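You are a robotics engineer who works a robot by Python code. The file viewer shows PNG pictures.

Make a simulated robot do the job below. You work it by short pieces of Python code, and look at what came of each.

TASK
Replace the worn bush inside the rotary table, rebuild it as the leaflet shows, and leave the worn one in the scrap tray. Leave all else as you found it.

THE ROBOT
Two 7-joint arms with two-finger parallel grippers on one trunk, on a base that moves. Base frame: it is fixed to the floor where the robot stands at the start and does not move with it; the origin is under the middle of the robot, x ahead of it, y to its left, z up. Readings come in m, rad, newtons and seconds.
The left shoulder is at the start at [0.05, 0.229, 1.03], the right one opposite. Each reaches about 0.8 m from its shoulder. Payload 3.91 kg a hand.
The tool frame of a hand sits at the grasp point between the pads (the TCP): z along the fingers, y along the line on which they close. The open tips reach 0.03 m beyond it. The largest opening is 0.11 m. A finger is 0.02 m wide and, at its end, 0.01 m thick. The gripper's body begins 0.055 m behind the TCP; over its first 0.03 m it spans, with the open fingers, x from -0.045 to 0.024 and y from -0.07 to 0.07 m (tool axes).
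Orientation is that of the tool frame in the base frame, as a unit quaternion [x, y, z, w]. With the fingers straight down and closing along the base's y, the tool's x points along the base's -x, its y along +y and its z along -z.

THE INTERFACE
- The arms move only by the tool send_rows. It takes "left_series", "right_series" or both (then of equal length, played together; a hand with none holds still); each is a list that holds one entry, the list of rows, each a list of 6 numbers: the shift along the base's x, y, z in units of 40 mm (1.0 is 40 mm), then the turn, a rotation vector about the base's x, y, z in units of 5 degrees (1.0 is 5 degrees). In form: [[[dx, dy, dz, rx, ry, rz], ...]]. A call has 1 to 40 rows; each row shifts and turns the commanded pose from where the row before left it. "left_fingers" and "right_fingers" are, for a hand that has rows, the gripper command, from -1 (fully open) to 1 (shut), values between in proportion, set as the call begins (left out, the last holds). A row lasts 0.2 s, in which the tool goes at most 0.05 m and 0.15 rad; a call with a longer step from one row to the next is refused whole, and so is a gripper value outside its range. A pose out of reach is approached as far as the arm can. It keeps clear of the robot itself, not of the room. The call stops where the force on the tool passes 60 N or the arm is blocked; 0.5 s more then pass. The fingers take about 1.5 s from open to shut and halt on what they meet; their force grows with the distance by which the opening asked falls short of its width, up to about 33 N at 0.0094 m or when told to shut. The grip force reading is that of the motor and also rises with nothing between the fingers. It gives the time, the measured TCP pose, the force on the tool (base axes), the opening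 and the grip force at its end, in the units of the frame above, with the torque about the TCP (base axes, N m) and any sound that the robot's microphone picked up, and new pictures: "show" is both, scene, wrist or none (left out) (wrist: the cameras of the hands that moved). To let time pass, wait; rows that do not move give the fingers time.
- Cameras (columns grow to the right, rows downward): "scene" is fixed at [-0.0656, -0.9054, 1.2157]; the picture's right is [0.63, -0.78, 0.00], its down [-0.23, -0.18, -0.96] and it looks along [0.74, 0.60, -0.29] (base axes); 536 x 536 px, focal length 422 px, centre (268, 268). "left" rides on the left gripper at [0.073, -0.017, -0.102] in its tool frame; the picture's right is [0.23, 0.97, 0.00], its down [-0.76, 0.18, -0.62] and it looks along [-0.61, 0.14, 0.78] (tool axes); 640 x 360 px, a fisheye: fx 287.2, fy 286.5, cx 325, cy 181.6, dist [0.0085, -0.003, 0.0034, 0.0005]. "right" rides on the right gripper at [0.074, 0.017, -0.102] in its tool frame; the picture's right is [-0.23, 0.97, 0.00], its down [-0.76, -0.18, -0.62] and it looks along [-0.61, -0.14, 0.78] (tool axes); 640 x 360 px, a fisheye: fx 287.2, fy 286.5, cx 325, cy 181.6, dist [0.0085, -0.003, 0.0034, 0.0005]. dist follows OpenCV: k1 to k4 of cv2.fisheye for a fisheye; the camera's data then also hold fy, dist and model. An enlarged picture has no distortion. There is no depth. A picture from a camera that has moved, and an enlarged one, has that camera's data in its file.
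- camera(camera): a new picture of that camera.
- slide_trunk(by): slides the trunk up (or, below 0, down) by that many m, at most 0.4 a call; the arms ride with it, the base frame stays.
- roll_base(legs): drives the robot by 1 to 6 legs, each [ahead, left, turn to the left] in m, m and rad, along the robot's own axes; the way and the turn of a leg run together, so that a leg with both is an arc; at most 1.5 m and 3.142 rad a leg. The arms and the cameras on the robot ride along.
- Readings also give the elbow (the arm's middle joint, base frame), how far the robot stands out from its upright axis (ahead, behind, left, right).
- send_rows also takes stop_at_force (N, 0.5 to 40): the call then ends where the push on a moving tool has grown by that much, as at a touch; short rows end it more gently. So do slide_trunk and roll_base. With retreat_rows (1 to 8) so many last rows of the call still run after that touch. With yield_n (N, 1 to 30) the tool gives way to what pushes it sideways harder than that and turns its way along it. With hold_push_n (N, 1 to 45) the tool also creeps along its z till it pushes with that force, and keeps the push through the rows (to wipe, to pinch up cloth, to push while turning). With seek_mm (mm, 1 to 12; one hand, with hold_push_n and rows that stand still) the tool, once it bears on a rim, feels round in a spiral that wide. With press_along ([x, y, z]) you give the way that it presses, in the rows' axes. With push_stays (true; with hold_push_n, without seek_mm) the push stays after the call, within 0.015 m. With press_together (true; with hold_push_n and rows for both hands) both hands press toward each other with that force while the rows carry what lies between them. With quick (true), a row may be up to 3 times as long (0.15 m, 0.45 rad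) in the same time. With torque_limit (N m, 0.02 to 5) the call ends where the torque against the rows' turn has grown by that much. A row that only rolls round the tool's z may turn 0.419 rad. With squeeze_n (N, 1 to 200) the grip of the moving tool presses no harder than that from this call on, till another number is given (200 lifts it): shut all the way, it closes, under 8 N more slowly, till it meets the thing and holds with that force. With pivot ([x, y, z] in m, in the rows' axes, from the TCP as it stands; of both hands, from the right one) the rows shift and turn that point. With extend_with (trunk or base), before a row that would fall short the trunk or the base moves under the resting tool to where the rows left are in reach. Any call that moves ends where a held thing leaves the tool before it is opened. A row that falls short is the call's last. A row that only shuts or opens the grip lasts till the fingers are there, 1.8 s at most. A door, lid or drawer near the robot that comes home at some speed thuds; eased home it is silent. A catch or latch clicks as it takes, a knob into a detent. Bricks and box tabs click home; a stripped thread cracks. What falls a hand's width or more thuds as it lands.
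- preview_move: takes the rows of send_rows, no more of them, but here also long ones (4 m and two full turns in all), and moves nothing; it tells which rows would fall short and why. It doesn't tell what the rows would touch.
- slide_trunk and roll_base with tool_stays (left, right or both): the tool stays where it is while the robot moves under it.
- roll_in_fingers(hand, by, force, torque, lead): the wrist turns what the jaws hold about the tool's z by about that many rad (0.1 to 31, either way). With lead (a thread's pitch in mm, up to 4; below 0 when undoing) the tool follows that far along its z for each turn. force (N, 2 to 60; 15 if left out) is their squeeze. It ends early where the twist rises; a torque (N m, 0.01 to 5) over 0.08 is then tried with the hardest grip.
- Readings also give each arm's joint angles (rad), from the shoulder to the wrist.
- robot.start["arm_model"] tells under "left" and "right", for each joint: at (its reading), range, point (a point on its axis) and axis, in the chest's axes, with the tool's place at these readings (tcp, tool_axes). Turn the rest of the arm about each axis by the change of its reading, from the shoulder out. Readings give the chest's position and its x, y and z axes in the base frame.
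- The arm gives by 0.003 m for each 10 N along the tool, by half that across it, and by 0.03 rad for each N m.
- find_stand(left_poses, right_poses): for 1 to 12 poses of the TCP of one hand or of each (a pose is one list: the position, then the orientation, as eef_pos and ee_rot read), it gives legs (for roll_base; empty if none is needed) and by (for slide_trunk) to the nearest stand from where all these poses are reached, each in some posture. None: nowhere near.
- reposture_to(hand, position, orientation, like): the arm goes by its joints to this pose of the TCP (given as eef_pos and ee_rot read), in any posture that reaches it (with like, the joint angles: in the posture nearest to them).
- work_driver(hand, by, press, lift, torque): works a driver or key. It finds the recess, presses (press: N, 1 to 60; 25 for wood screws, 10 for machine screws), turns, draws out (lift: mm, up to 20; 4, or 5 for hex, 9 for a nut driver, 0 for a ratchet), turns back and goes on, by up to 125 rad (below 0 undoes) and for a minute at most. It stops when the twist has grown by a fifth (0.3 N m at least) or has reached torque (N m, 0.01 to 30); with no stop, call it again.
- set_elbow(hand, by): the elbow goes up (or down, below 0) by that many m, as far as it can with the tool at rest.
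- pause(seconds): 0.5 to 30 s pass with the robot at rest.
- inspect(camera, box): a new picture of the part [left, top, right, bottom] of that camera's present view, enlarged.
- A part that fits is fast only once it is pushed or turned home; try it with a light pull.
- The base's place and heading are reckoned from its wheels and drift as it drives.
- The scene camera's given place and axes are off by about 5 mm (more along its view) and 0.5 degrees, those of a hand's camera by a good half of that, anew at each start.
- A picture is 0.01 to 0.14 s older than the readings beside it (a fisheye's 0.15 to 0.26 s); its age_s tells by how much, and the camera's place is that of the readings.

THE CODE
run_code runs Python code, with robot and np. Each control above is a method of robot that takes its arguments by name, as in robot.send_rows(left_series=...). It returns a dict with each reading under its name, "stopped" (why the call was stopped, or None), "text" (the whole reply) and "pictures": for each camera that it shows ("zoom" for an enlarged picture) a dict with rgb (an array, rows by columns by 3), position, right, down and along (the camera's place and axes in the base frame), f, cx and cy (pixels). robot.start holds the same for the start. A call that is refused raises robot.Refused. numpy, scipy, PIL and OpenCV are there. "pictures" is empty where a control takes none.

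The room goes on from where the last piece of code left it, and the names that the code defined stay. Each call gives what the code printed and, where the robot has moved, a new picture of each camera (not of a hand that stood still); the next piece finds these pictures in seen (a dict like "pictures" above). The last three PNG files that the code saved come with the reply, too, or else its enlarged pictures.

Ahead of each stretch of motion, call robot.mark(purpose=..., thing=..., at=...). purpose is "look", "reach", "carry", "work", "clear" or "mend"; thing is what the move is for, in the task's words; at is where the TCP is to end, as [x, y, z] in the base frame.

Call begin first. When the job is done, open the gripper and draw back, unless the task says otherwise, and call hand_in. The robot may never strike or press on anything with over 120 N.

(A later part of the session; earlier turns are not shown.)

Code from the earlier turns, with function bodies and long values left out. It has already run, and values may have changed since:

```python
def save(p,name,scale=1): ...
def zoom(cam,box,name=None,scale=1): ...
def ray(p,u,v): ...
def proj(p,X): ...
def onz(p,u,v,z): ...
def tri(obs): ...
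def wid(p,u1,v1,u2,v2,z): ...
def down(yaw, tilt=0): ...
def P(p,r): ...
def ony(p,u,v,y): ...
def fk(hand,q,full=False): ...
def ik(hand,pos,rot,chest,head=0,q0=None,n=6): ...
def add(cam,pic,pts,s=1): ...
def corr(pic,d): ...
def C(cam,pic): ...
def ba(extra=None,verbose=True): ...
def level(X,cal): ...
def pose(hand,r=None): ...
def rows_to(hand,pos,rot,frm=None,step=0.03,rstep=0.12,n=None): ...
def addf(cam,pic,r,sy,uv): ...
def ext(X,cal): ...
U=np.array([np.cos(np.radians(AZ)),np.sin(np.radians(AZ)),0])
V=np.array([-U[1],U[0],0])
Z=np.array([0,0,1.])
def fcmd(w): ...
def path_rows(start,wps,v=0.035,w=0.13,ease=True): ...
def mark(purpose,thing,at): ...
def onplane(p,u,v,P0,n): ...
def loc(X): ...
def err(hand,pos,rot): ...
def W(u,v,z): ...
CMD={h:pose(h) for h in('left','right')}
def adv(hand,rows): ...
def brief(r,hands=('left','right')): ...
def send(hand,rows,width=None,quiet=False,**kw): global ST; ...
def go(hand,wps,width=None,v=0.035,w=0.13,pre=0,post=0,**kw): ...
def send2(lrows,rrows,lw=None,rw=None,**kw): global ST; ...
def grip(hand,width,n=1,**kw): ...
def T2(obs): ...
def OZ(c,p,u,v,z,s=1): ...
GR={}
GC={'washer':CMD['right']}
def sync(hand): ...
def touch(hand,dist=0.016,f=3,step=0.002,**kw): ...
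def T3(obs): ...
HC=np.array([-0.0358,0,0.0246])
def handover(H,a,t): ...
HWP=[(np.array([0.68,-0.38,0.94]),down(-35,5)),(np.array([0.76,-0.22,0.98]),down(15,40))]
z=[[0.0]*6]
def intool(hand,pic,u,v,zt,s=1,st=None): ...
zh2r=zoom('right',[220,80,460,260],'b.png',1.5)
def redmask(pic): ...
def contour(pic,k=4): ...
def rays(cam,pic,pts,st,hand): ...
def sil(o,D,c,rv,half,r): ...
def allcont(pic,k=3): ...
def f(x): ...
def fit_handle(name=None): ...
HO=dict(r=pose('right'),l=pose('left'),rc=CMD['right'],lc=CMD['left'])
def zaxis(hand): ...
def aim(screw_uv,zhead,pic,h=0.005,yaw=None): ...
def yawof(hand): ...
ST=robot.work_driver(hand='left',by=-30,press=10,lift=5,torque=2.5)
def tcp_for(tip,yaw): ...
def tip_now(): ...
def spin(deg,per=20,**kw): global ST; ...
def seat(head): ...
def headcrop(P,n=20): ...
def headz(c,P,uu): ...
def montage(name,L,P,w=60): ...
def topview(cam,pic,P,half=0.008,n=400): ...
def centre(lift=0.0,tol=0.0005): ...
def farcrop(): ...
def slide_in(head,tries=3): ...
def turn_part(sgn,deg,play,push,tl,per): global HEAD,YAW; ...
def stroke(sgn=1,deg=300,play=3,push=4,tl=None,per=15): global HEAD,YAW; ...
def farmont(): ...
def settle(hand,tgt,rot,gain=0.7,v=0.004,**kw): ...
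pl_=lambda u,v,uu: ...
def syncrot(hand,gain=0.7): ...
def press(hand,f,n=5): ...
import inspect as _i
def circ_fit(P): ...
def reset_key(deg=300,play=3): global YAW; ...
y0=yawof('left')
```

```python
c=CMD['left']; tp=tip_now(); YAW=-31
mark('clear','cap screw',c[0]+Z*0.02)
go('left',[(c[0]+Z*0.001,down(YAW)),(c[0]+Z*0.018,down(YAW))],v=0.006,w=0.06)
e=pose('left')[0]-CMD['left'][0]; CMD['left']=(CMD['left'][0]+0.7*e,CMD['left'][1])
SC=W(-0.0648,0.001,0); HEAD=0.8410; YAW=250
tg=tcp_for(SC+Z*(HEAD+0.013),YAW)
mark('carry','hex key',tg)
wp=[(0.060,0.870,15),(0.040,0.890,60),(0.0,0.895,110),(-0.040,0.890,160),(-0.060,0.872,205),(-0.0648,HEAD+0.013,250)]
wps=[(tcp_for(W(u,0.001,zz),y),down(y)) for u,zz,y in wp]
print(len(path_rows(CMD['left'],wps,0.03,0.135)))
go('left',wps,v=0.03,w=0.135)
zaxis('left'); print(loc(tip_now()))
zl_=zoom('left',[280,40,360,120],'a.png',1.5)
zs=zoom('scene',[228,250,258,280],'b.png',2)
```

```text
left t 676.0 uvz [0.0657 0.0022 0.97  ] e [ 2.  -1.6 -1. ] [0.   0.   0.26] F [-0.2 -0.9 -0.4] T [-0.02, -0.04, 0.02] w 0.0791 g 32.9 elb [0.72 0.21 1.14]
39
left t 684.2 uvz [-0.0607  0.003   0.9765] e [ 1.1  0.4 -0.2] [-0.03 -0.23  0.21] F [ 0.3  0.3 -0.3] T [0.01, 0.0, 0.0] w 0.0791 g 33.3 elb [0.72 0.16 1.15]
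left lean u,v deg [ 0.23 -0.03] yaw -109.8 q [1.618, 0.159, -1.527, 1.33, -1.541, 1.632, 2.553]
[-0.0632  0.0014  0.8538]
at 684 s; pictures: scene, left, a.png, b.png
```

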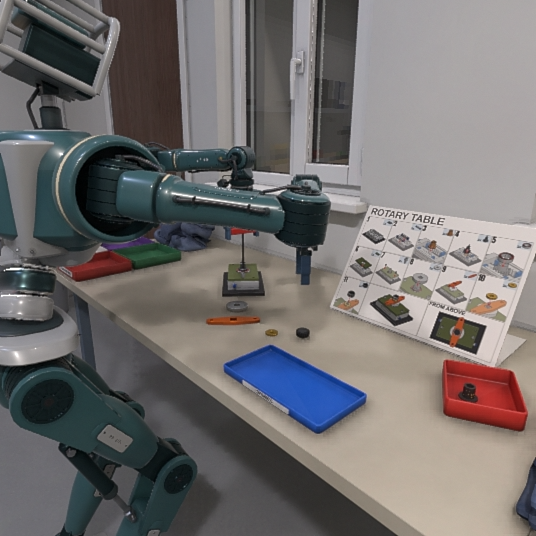

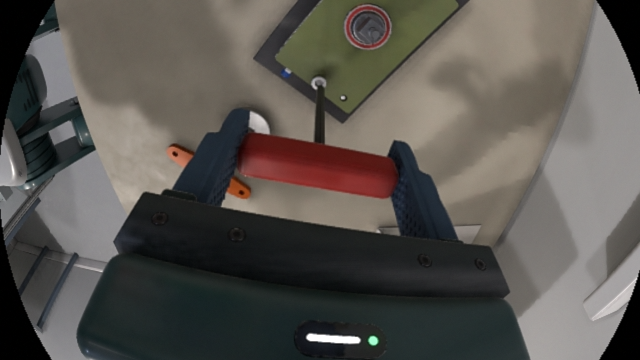

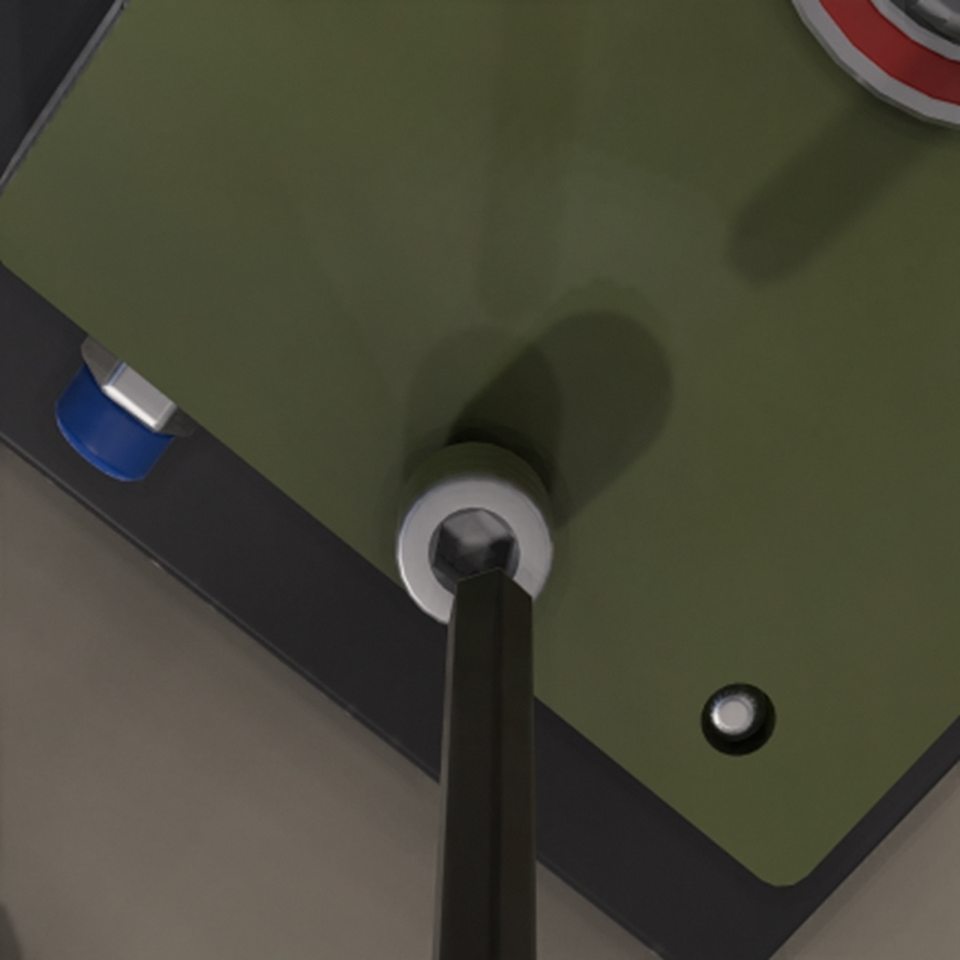

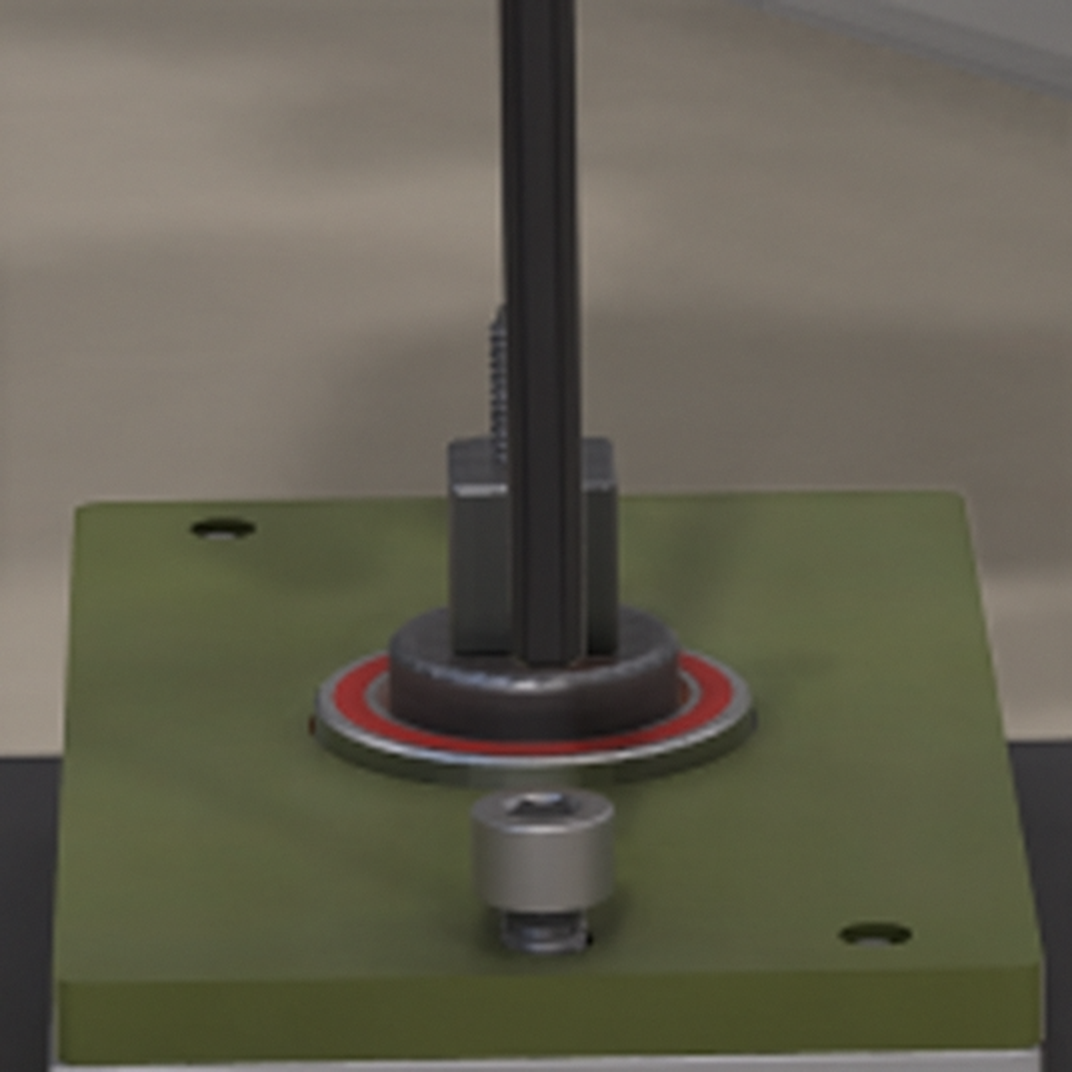

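```python
TIPUV=(495,600); TIP=np.array([-0.0029,0,0.1227])
d=aim((474,551),HEAD,zl_,h=0.004)
c=CMD['left']; dd=np.array([d@U,d@V,d[2]]); dd[1]=0.5*(dd[1]+0.0007)
mark('work','cap screw',c[0]+d-Z*0.008)
go('left',[(c[0]+U*dd[0]+V*dd[1]+Z*dd[2],c[1])],v=0.005)
dep=seat(HEAD); print(loc(tip_now()))
if dep<0.0025: dep=slide_in(HEAD)
if dep>=0.0025:
    ok=turn_part(-1,300,3,4,0.8,15); print(ok,YAW,HEAD)
zaxis('left')
zl_=zoom('left',[280,40,360,120],'a.png',1.5)
zs=zoom('scene',[228,250,258,280],'b.png',2)
```

```text
shift uvz [-1.6  1.  -8.8]
left t 685.2 uvz [-0.0642  0.0019  0.9685] e [-0.8 -1.4  0.6] [-0.13 -0.1   0.05] F [-0.9 -0.2 -0.6] T [0.01, 0.01, 0.0] w 0.0791 g 33.2 elb [0.71 0.17 1.14]
left t 686.6 uvz [-0.0619  0.0031  0.9579] e [ 1.4 -0.3  2. ] [-0.1   0.13  0.05] F [ 0.2 -0.6  2.9] T [-0.02, -0.14, 0.06] w 0.0791 g 32.8 elb [0.72 0.16 1.14]
depth mm 5.8
[-0.0648  0.0015  0.8352]
left t 691.6 uvz [-0.0655  0.0044  0.9584] e [ 0.1 -0.6  0. ] [-0.07 -0.15 -0.08] F [ 0.7 -1.3  5.1] T [-0.09, -0.15, 0.02] w 0.0791 g 32.7 elb [0.72 0.17 1.14]
tip [-0.0655  0.0013  0.8357] head 0.84
True -53 0.8399583333333333
left lean u,v deg [ 0.15 -0.07] yaw -53.1 q [1.58, 0.162, -1.536, 1.353, -1.573, 1.609, -2.723]
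at 692 s; pictures: scene, left, a.png, b.png
```

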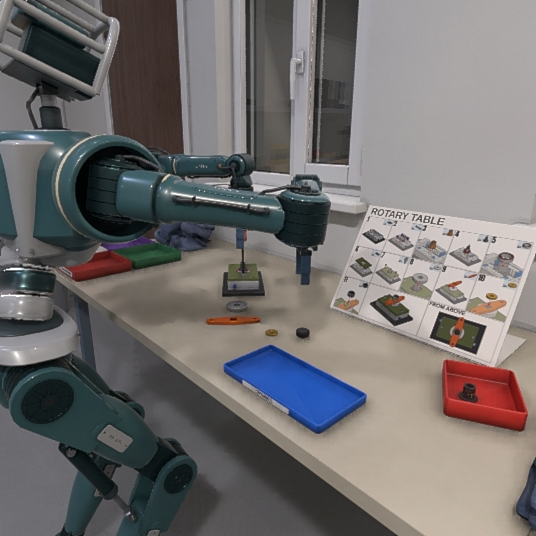

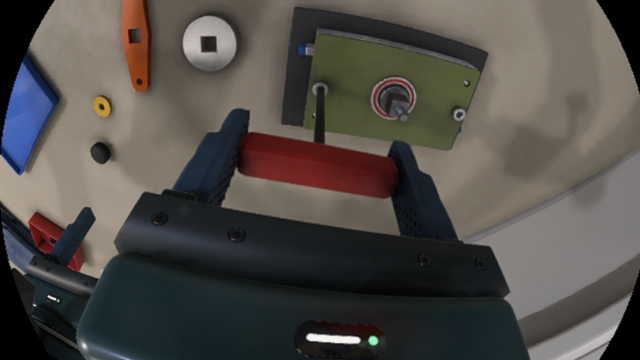

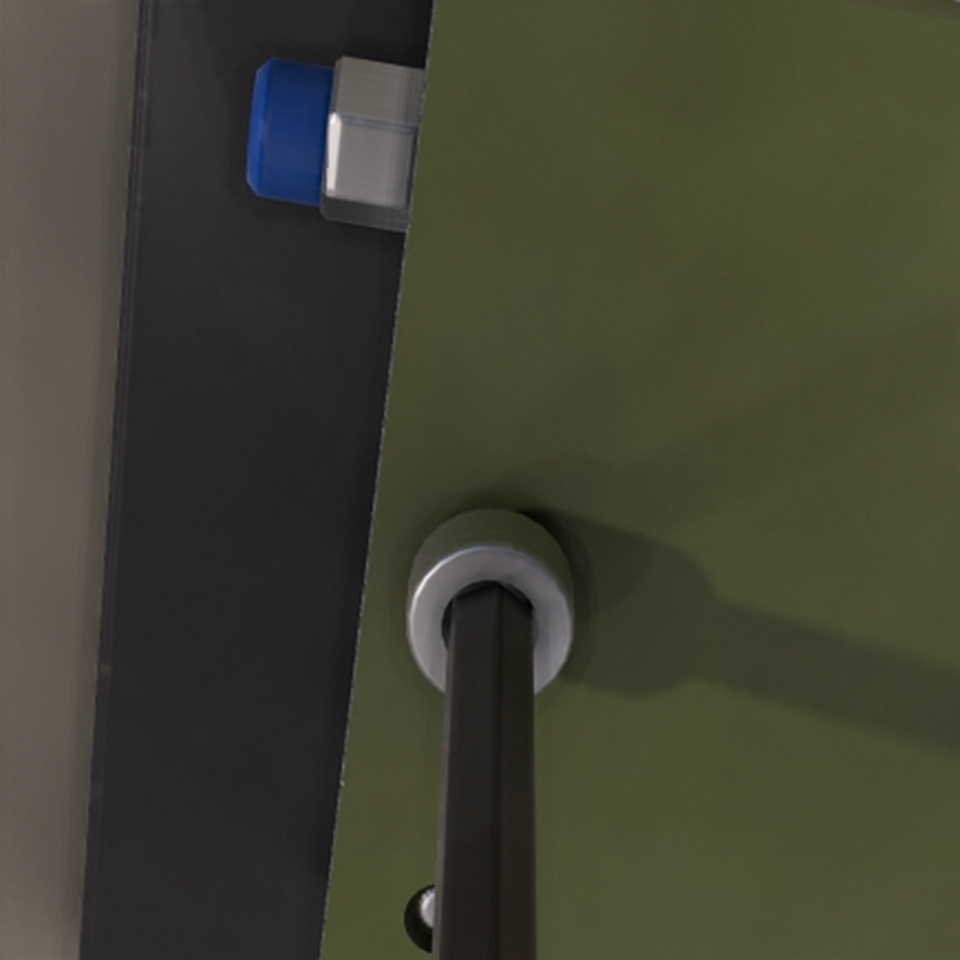

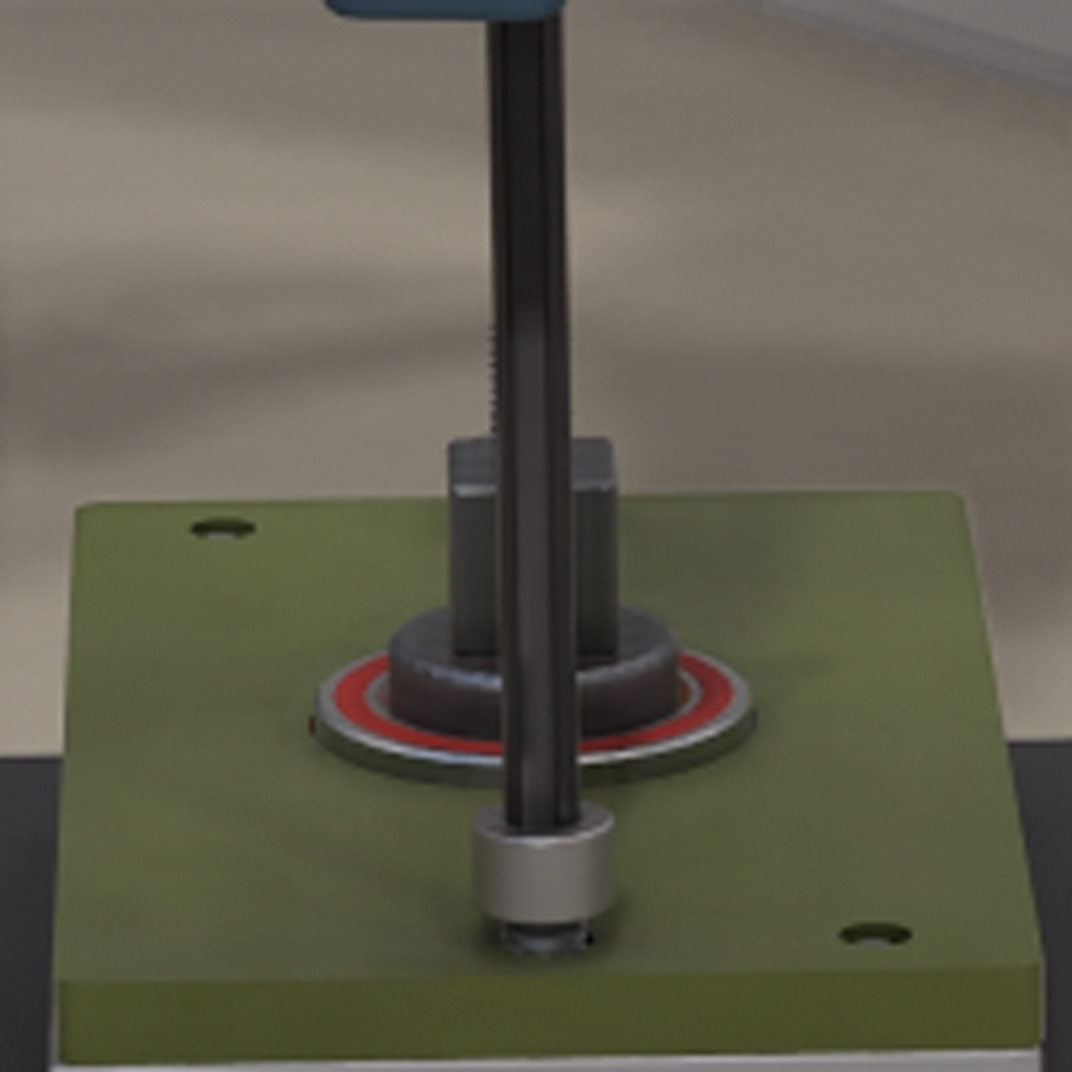

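```python
for k in range(3):
    ok=stroke(-1,300,3,4,0.8,15)
    print('--',k,ok,YAW,round(HEAD,4))
    if not ok: break
zaxis('left'); print([l for l in ST['text'].split('\n') if 'allow' in l])
zs=zoom('scene',[228,250,258,280],'b.png',2)
```

```text
left t 696.6 uvz [-0.0625  0.001   0.9631] e [-0.3 -1.3 -3.1] [-0.26 -0.19  0.3 ] F [-0.4  1.5  0. ] T [0.0, 0.02, 0.0] w 0.0791 g 32.6 elb [0.72 0.17 1.14]
left t 698.3 uvz [-0.0629  0.0033  0.9579] e [-0.6  0.9  0. ] [-0.15 -0.21 -0.04] F [-0.1  0.1  0.5] T [0.01, 0.01, 0.02] w 0.0791 g 32.8 elb [0.71 0.17 1.14]
  >> ["stopped in row 6 (left hand): the force on the tool changed by as much as was asked; the commanded pose now lies on the row's line, as far along as the tool got"]
depth mm 4.8
left t 703.3 uvz [-0.0645  0.0041  0.9564] e [-0.   0.2  0. ] [-0.27  0.39  0.02] F [-1.2  0.9  2.1] T [-0.1, 0.06, -0.02] w 0.0791 g 33.5 elb [0.71 0.17 1.14]
tip [-0.0656  0.0007  0.8337] head 0.8389
-- 0 True -53 0.8389
left t 708.3 uvz [-0.0625  0.0038  0.9629] e [-0.3  1.4 -2.2] [0.13 0.1  0.05] F [ 0.  -0.4  0.9] T [0.01, -0.02, -0.03] w 0.0791 g 32.2 elb [0.71 0.17 1.14]
left t 710.1 uvz [-0.0629  0.0018  0.9566] e [-0.7 -0.5  0. ] [-0.    0.   -0.04] F [0.1 0.1 0. ] T [-0.03, -0.02, 0.01] w 0.0791 g 32.9 elb [0.71 0.17 1.14]
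  >> ["stopped in row 6 (left hand): the force on the tool changed by as much as was asked; the commanded pose now lies on the row's line, as far along as the tool got"]
depth mm 5.0
left t 715.1 uvz [-0.0643  0.0038  0.9545] e [ 0.2 -0.1  0. ] [-0.16  0.43 -0.34] F [-1.3 -0.1  2.1] T [-0.08, 0.04, 0.02] w 0.0791 g 33.0 elb [0.71 0.17 1.13]
tip [-0.0655  0.0005  0.8318] head 0.8379
-- 1 True -53 0.8379
left t 720.0 uvz [-0.0624  0.0038  0.9633] e [-0.2  1.4 -0.8] [ 0.   -0.    0.05] F [-0.2 -0.8 -0.7] T [0.0, 0.02, -0.02] w 0.0791 g 33.1 elb [0.71 0.17 1.14]
left t 721.9 uvz [-0.0635  0.0025  0.9555] e [-1.2  0.1  0. ] [-0.23  0.03  0.05] F [-0.6 -1.7  1.1] T [-0.12, -0.04, 0.02] w 0.0791 g 33.5 elb [0.71 0.17 1.14]
  >> ["stopped in row 6 (left hand): the force on the tool changed by as much as was asked; the commanded pose now lies on the row's line, as far along as the tool got"]
depth mm 5.1
left t 727.0 uvz [-0.0634  0.0037  0.9544] e [ 1.1 -0.2  0. ] [-0.23  0.28  0.02] F [-1.7  0.1  4.6] T [-0.16, 0.02, 0.0] w 0.0791 g 32.8 elb [0.72 0.17 1.14]
tip [-0.0643  0.0003  0.8317] head 0.8368
-- 2 True -53 0.8368
left lean u,v deg [-0.28 -0.23] yaw -53.0 q [1.576, 0.168, -1.541, 1.351, -1.569, 1.597, -2.726]
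["left joints allow a turn about the tool's z of: [0.175, -5.76]"]
at 727 s; pictures: scene, left, b.png
```

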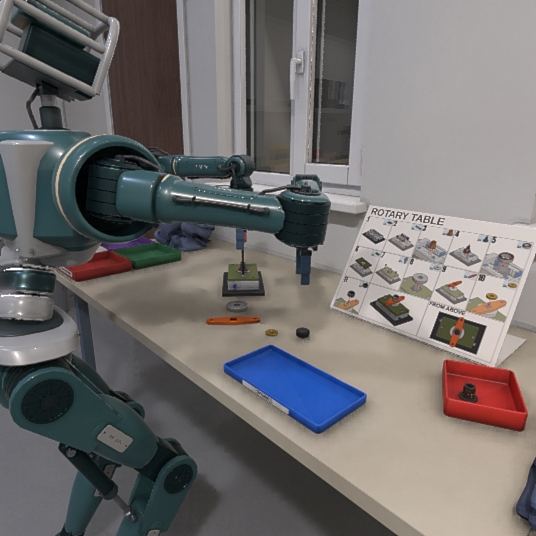

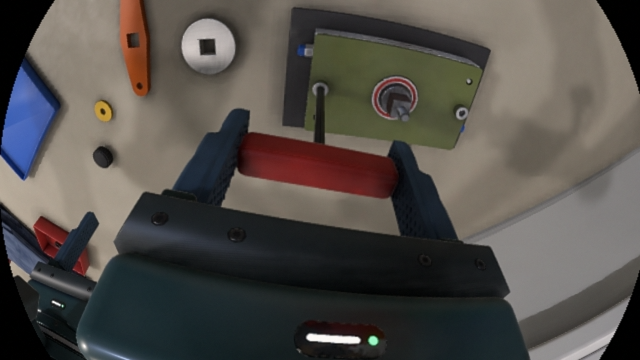

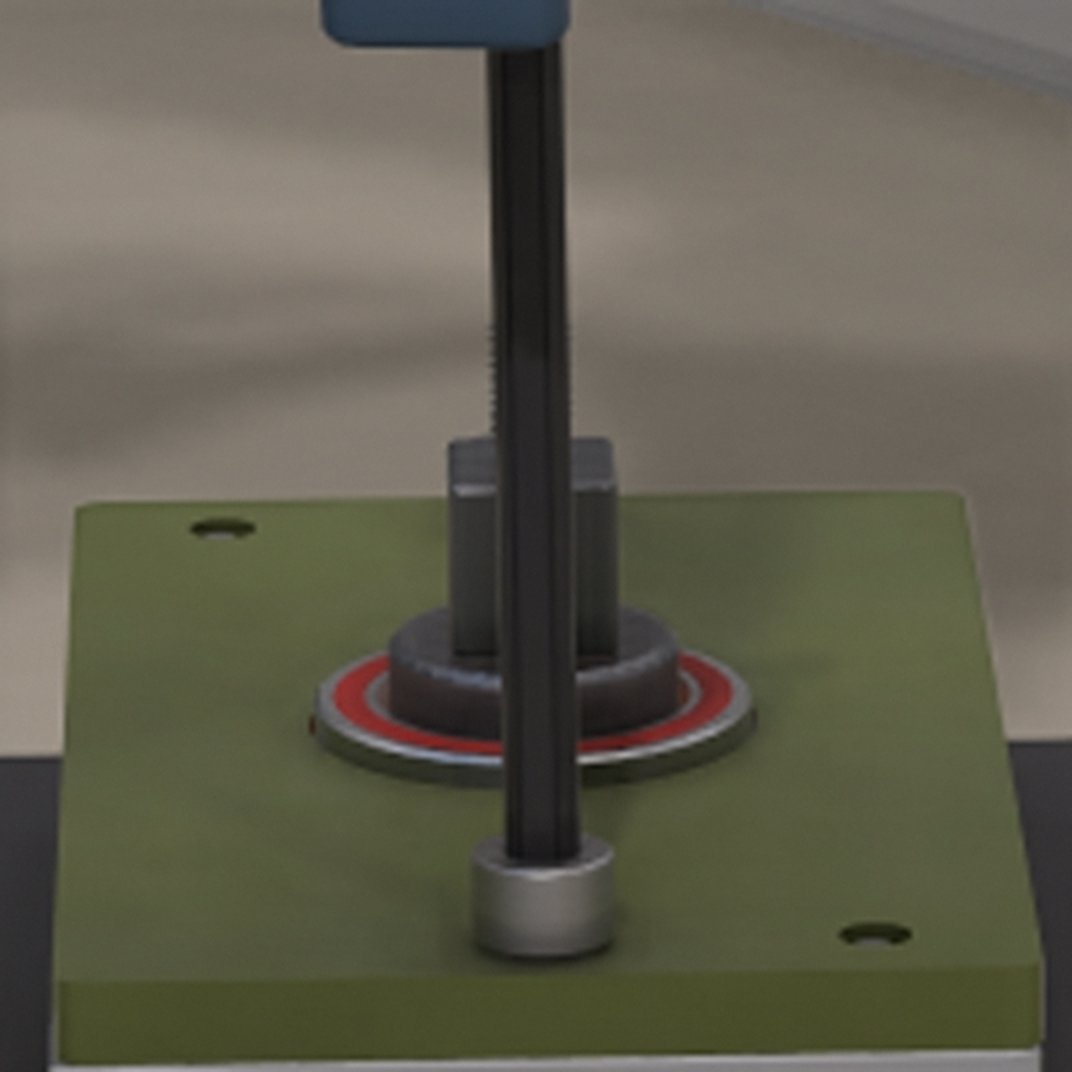

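```python
dep=reset_key()
if dep>=0.0025:
    ok=turn_part(-1,237,3,4,0.9,14)
    if ok: ok=turn_part(-1,71,0,4,1.35,5)
    print(ok,YAW,yawof('left'),loc(tip_now()))
zaxis('left')
zl_=zoom('left',[280,40,360,120],'a.png',1.5)
zs=zoom('scene',[213,240,273,300],'b.png',2)
```

```text
left t 732.0 uvz [-0.0614  0.0028  0.9607] e [ 0.9  0.5 -2.3] [-0.11  0.02  0.21] F [ 0.1  0.1 -0.3] T [0.02, 0.03, 0.0] w 0.0791 g 33.0 elb [0.72 0.17 1.14]
left t 733.8 uvz [-0.0605  0.0035  0.9545] e [1.8 1.2 0. ] [-0.49  0.65  0.05] F [-0.9 -0.4  0.9] T [-0.13, 0.0, 0.05] w 0.0791 g 32.8 elb [0.71 0.17 1.13]
  >> ["stopped in row 6 (left hand): the force on the tool changed by as much as was asked; the commanded pose now lies on the row's line, as far along as the tool got"]
depth mm 5.0
left t 738.1 uvz [-0.0659  0.0029  0.9534] e [1.3 0.4 0. ] [-0.38  0.44  0.21] F [-2.3 -1.7  4.2] T [-0.28, 0.1, 0.04] w 0.0791 g 32.7 elb [0.72 0.17 1.14]
tip [-0.0644  0.0005  0.8307] head 0.836
left t 744.5 uvz [-0.0644  0.0021  0.9541] e [-0.3 -1.7  0. ] [0.22 0.07 2.59] F [-6.9 -1.9  3.1] T [0.03, -0.07, 1.24] w 0.0791 g 32.8 elb [0.72 0.17 1.14]
tip [-0.0651 -0.0003  0.8314] head 0.8358
True -61 -58.4098758349886 [-0.0651 -0.0003  0.8314]
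left lean u,v deg [-0.07  0.22] yaw -58.4 q [1.578, 0.162, -1.545, 1.34, -1.566, 1.599, -2.826]
at 744 s; pictures: scene, left, a.png, b.png
```

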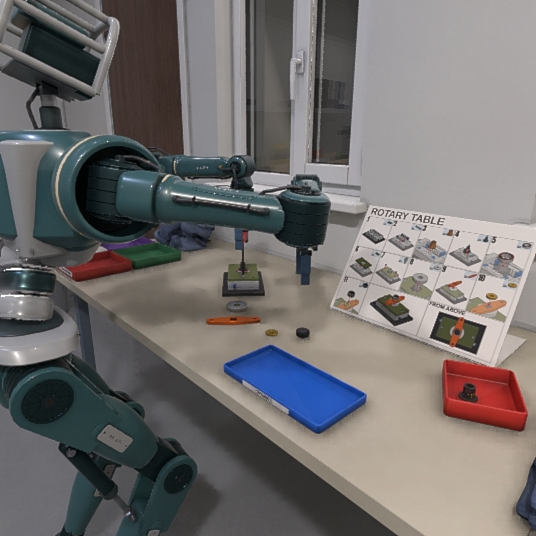

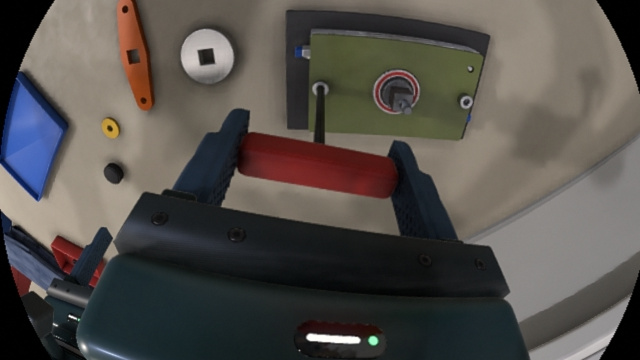

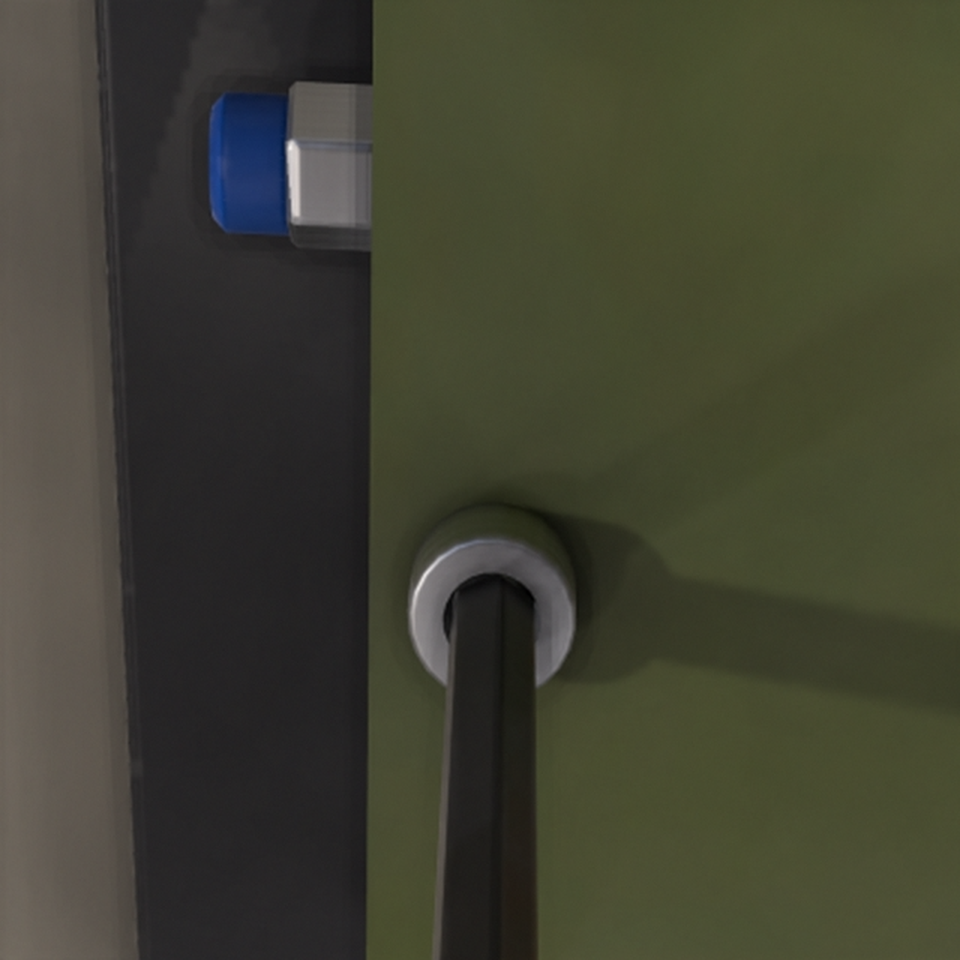

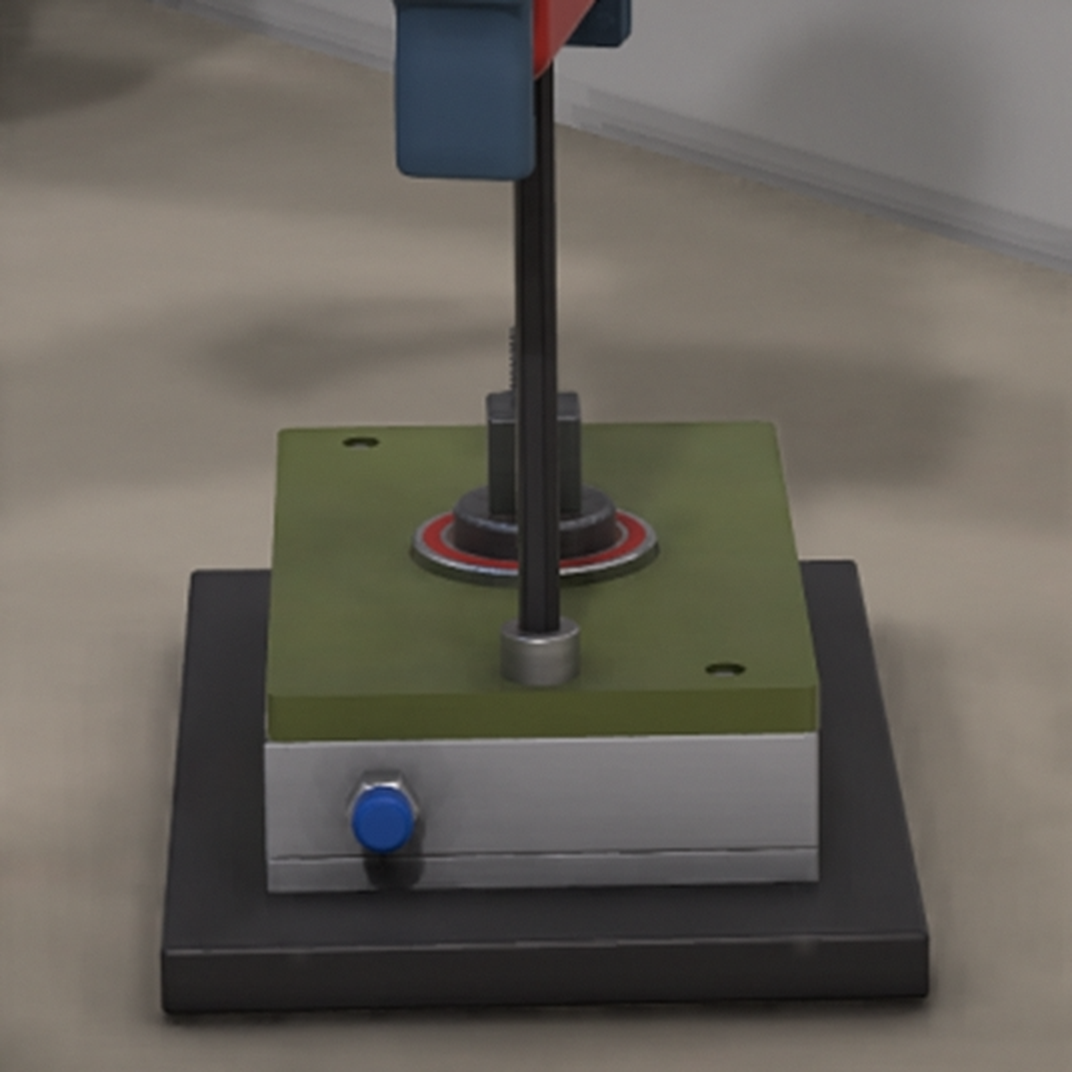

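```python
print(HC); print(HWP)
print('GR key',GR['key'][0],GR['key'][1].as_quat(),'GC',GC['key'][0])
pr_,rr_,pl_,rl_=handover([0.74,-0.07,1.02],55,80); print(pr_,pl_)
print(ST['right_joint angles'],ST['left_joint angles'])
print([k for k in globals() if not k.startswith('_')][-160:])
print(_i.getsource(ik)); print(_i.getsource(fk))
```

```text
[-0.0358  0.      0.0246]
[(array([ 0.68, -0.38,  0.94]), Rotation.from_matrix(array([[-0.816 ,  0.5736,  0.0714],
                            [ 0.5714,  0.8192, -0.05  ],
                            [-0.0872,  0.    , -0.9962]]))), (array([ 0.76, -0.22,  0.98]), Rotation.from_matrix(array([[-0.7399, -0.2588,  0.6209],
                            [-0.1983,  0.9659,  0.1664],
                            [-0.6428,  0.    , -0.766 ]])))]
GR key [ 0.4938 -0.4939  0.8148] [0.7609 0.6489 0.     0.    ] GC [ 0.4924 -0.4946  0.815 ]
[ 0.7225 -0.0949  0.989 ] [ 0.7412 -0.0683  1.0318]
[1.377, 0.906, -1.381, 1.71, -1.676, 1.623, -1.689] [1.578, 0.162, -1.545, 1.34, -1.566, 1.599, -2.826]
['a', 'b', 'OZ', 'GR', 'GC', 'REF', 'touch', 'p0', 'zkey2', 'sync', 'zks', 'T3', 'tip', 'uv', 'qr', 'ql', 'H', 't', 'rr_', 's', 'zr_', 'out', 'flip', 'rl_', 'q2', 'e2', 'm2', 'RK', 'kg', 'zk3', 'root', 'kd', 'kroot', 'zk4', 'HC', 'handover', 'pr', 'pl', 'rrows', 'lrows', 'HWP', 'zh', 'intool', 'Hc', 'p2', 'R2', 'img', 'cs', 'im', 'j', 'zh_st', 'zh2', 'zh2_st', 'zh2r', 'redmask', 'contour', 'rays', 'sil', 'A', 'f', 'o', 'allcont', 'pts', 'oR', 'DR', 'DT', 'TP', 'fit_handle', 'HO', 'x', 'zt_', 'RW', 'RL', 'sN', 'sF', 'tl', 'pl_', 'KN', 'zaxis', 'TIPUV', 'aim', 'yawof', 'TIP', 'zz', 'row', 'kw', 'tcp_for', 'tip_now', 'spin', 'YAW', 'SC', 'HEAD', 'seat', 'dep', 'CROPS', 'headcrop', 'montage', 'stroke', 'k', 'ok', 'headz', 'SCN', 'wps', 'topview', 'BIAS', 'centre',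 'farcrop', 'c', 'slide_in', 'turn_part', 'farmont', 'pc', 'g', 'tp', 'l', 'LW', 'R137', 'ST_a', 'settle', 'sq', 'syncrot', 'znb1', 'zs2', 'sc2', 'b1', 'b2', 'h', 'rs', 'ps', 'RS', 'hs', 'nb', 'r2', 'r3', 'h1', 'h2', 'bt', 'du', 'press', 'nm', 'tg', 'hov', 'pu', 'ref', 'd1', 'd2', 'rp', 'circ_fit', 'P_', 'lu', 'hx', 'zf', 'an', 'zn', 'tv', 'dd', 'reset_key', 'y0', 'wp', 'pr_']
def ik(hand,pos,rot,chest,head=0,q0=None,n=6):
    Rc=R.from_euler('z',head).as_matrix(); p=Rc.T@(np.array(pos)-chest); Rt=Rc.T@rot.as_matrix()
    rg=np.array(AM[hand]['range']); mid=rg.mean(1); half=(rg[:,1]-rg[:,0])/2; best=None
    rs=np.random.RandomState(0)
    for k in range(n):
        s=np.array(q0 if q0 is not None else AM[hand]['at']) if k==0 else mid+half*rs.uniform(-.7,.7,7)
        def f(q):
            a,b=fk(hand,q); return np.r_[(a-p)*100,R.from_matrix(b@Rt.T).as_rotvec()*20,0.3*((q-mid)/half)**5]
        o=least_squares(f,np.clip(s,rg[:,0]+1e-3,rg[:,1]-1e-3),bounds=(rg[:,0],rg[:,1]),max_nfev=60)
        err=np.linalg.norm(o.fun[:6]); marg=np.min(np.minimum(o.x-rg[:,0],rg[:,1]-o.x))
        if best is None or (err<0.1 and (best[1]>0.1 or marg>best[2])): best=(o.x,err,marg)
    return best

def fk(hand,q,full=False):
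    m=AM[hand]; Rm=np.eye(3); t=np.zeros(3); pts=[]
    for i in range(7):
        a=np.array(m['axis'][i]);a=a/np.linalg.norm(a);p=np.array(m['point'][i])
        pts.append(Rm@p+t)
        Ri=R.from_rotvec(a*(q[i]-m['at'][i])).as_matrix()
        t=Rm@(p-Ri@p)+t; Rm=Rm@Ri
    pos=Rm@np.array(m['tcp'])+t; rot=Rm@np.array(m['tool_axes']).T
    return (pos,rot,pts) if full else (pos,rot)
at 744 s; pictures: none, as the robot has not moved
```

```python
c=CMD['left']; YAW=-54
mark('clear','cap screw',c[0]+Z*0.02)
go('left',[(c[0]+Z*0.001,down(YAW)),(c[0]+Z*0.020,down(YAW))],v=0.007,w=0.06)
e=pose('left')[0]-CMD['left'][0]; CMD['left']=(CMD['left'][0]+0.8*e,CMD['left'][1])
A55=np.array([np.cos(np.radians(55)),np.sin(np.radians(55)),0])
PL=(HO['lc'][0]+0.05*A55,HO['lc'][1])
lrows=path_rows(CMD['left'],[(CMD['left'][0]+np.array([-0.008,0.02,0.035]),down(-25,-2)),PL],0.03,0.14)
rrows=path_rows(CMD['right'],[(np.array([0.76,-0.32,0.945]),down(-20,15)),HWP[1],HO['rc']],0.03,0.11)
print(len(lrows),len(rrows))
n=max(len(lrows),len(rrows))
pv=robot.preview_move(left_series=[lrows+z*(n-len(lrows))],right_series=[rrows+z*(n-len(rrows))]); print(pv['text'])
zl_=zoom('left',[280,40,360,120],'a.png',1.5)
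```

```text
left t 746.2 uvz [-0.061   0.0047  0.9719] e [ 3.1  0.8 -2.2] [-0.25  0.03 -0.  ] F [ 0.   0.6 -0.6] T [-0.01, 0.01, 0.0] w 0.0791 g 32.8 elb [0.72 0.17 1.14]
16 23
every row is in reach
at 746 s; pictures: scene, left, a.png
```

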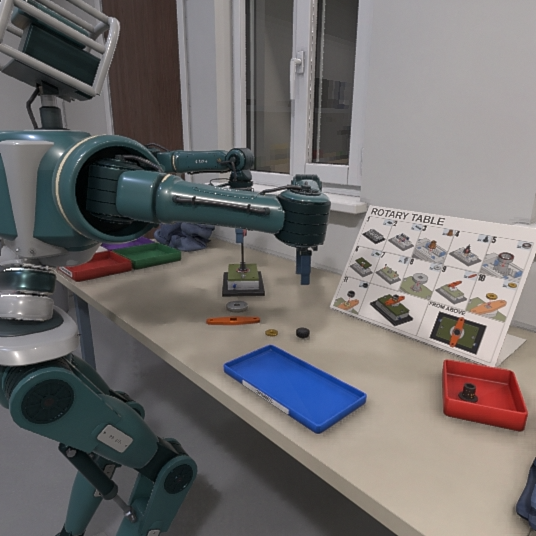

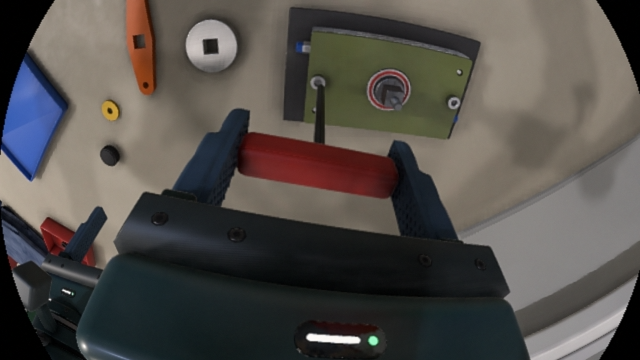

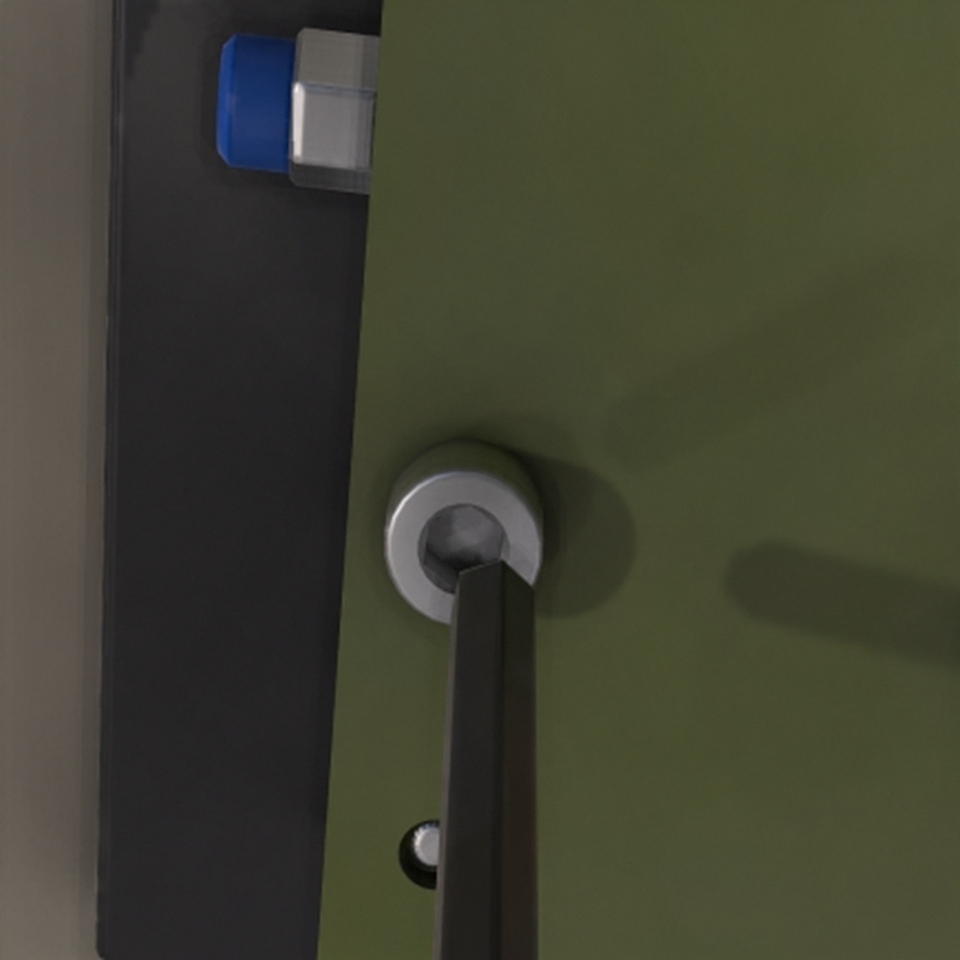

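```python
mark('reach','hex key',HO['rc'][0])
send2(lrows,z*3+rrows,rw=0.036)
zr_=zoom('right',[170,0,470,300],'a.png',1.5)
zl_=zoom('left',[170,0,470,300],'b.png',1.5)
print(pose('right')[0]-HO['r'][0],pose('left')[0]-0.05*A55-HO['l'][0])
```

```text
left t 751.7 uvz [-0.0322  0.0917  1.0221] e [-0.1 -0.5 -3. ] [-0.14  0.25  0.04] F [ 0.4 -0.4 -0.5] T [0.01, -0.01, 0.01] w 0.0791 g 32.7 elb [0.7  0.28 1.16]
right t 751.7 uvz [-0.1029  0.0745  0.9894] e [ 1.8 -1.2  0.4] [-0.31  0.32  0.33] F [0.6 0.9 0.2] T [0.0, -0.01, -0.01] w 0.0358 g 0.1 elb [ 0.48 -0.52  1.02]
[ 0.0017  0.0008 -0.0003] [-0.0005 -0.0015 -0.0032]
at 752 s; pictures: scene, right, left, a.png, b.png
```

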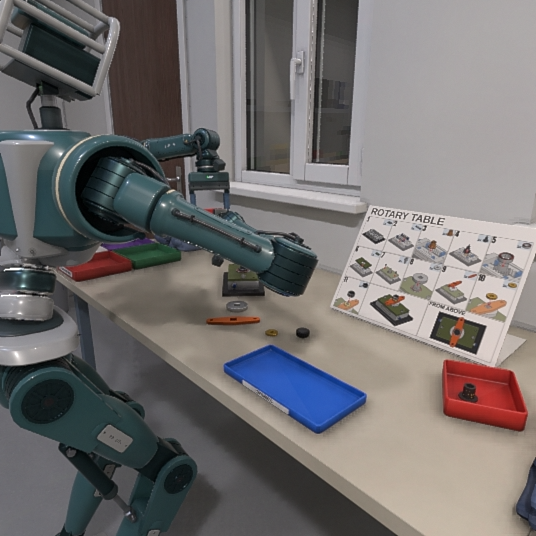

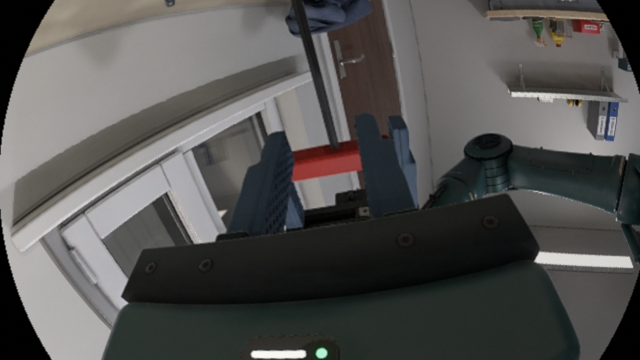

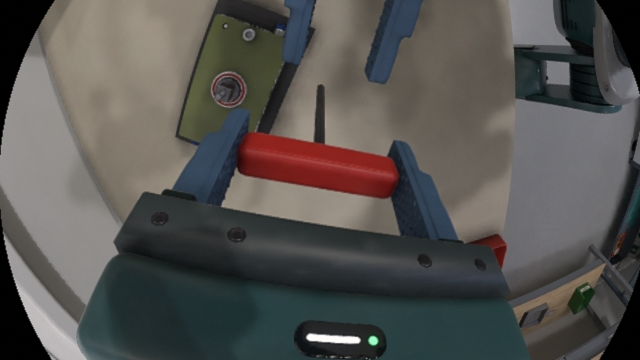

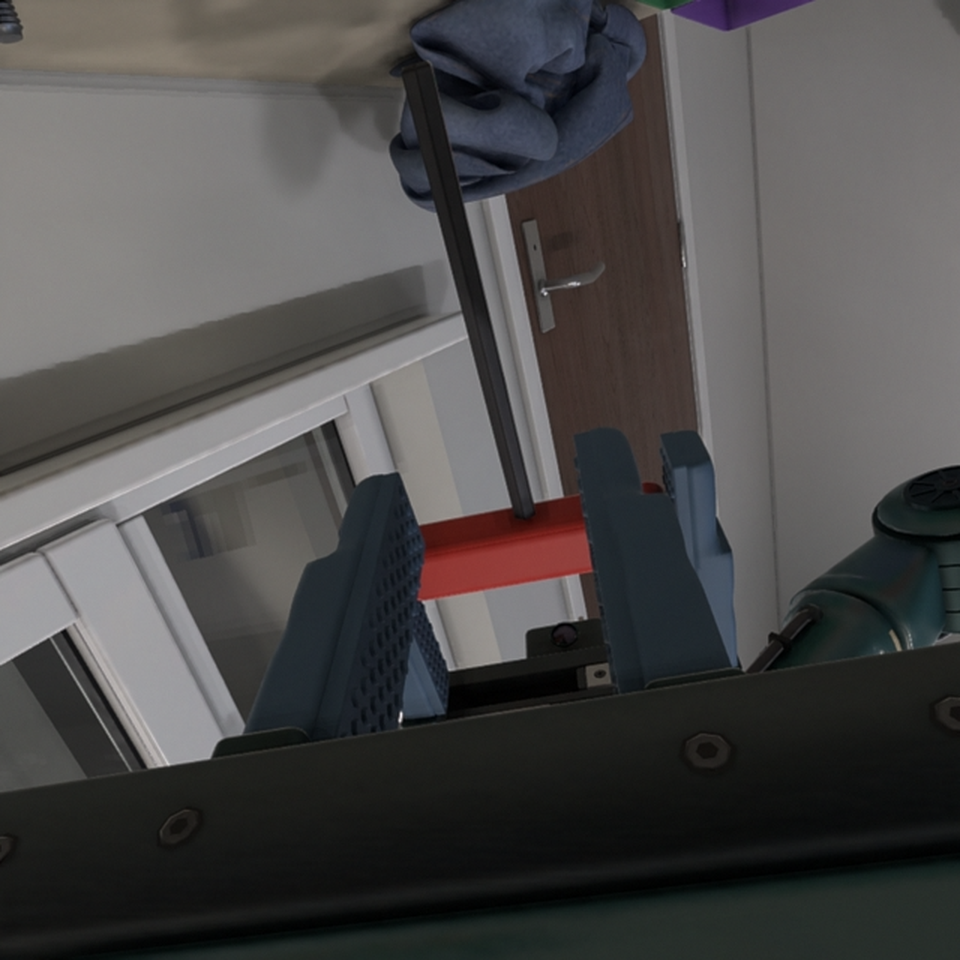

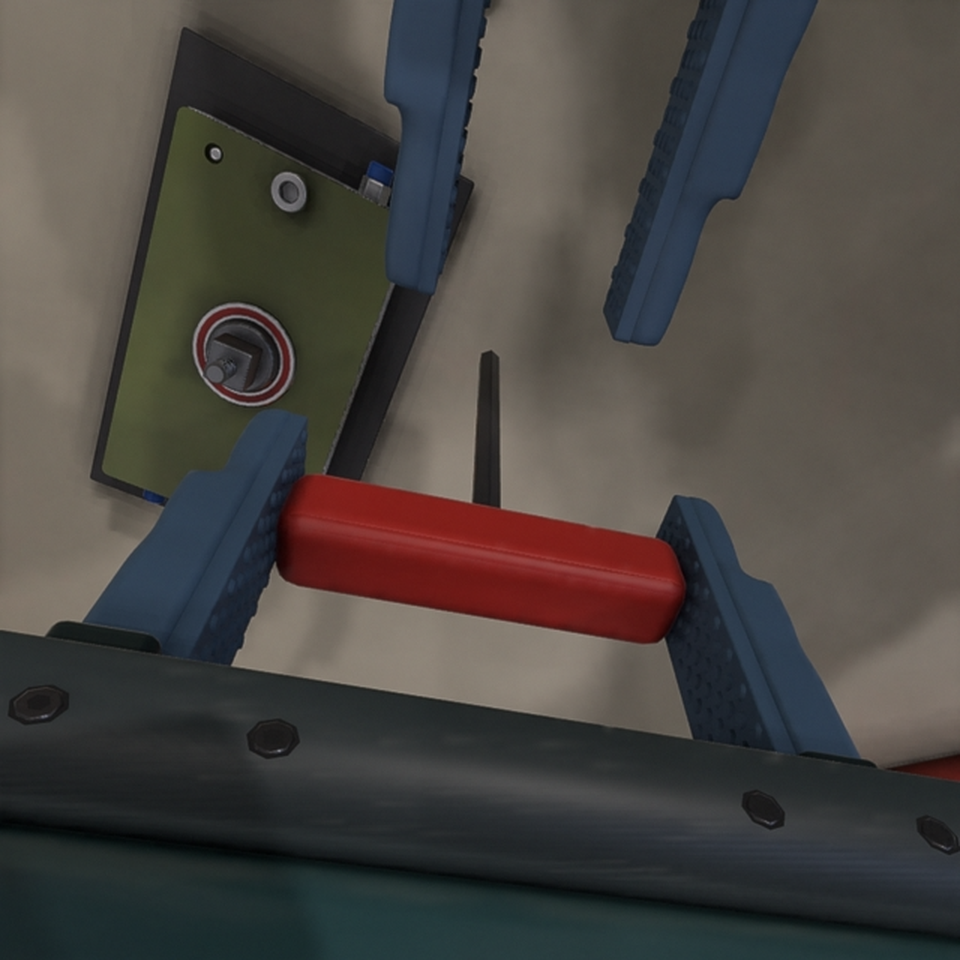

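```python
tg=HO['l'][0]+(pose('right')[0]-HO['r'][0])
mark('carry','hex key',tg)
settle('left',tg,HO['lc'][1],gain=0.8,v=0.012)
zr_=zoom('right',[200,0,440,240],'a.png',1.5)
zl_=zoom('left',[200,20,440,260],'b.png',1.5)
print(pose('left')[0]-tg)
for nm in ['zk3','zk4','zkey2','zh2r']:
    print(nm,globals()[nm]['f'],globals()[nm]['position'])
save(zh2r,'c.png',1.5)
```

```text
left t 753.4 uvz [-0.0777  0.0823  1.0261] e [0.3 0.9 1.1] [-0.14  0.25  0.04] F [-0.1 -0.5 -0.5] T [0.01, 0.03, 0.04] w 0.0791 g 32.7 elb [0.71 0.25 1.17]
[-0.0004  0.0008  0.0011]
zk3 616.7 [ 0.5236 -0.4232  0.9603]
zk4 616.7 [ 0.5204 -0.4241  0.9178]
zkey2 630.8 [ 0.6044 -0.2877  0.9135]
zh2r 687.4 [ 0.6431 -0.1793  0.9346]
at 753 s; pictures: scene, left, a.png, b.png, c.png
```

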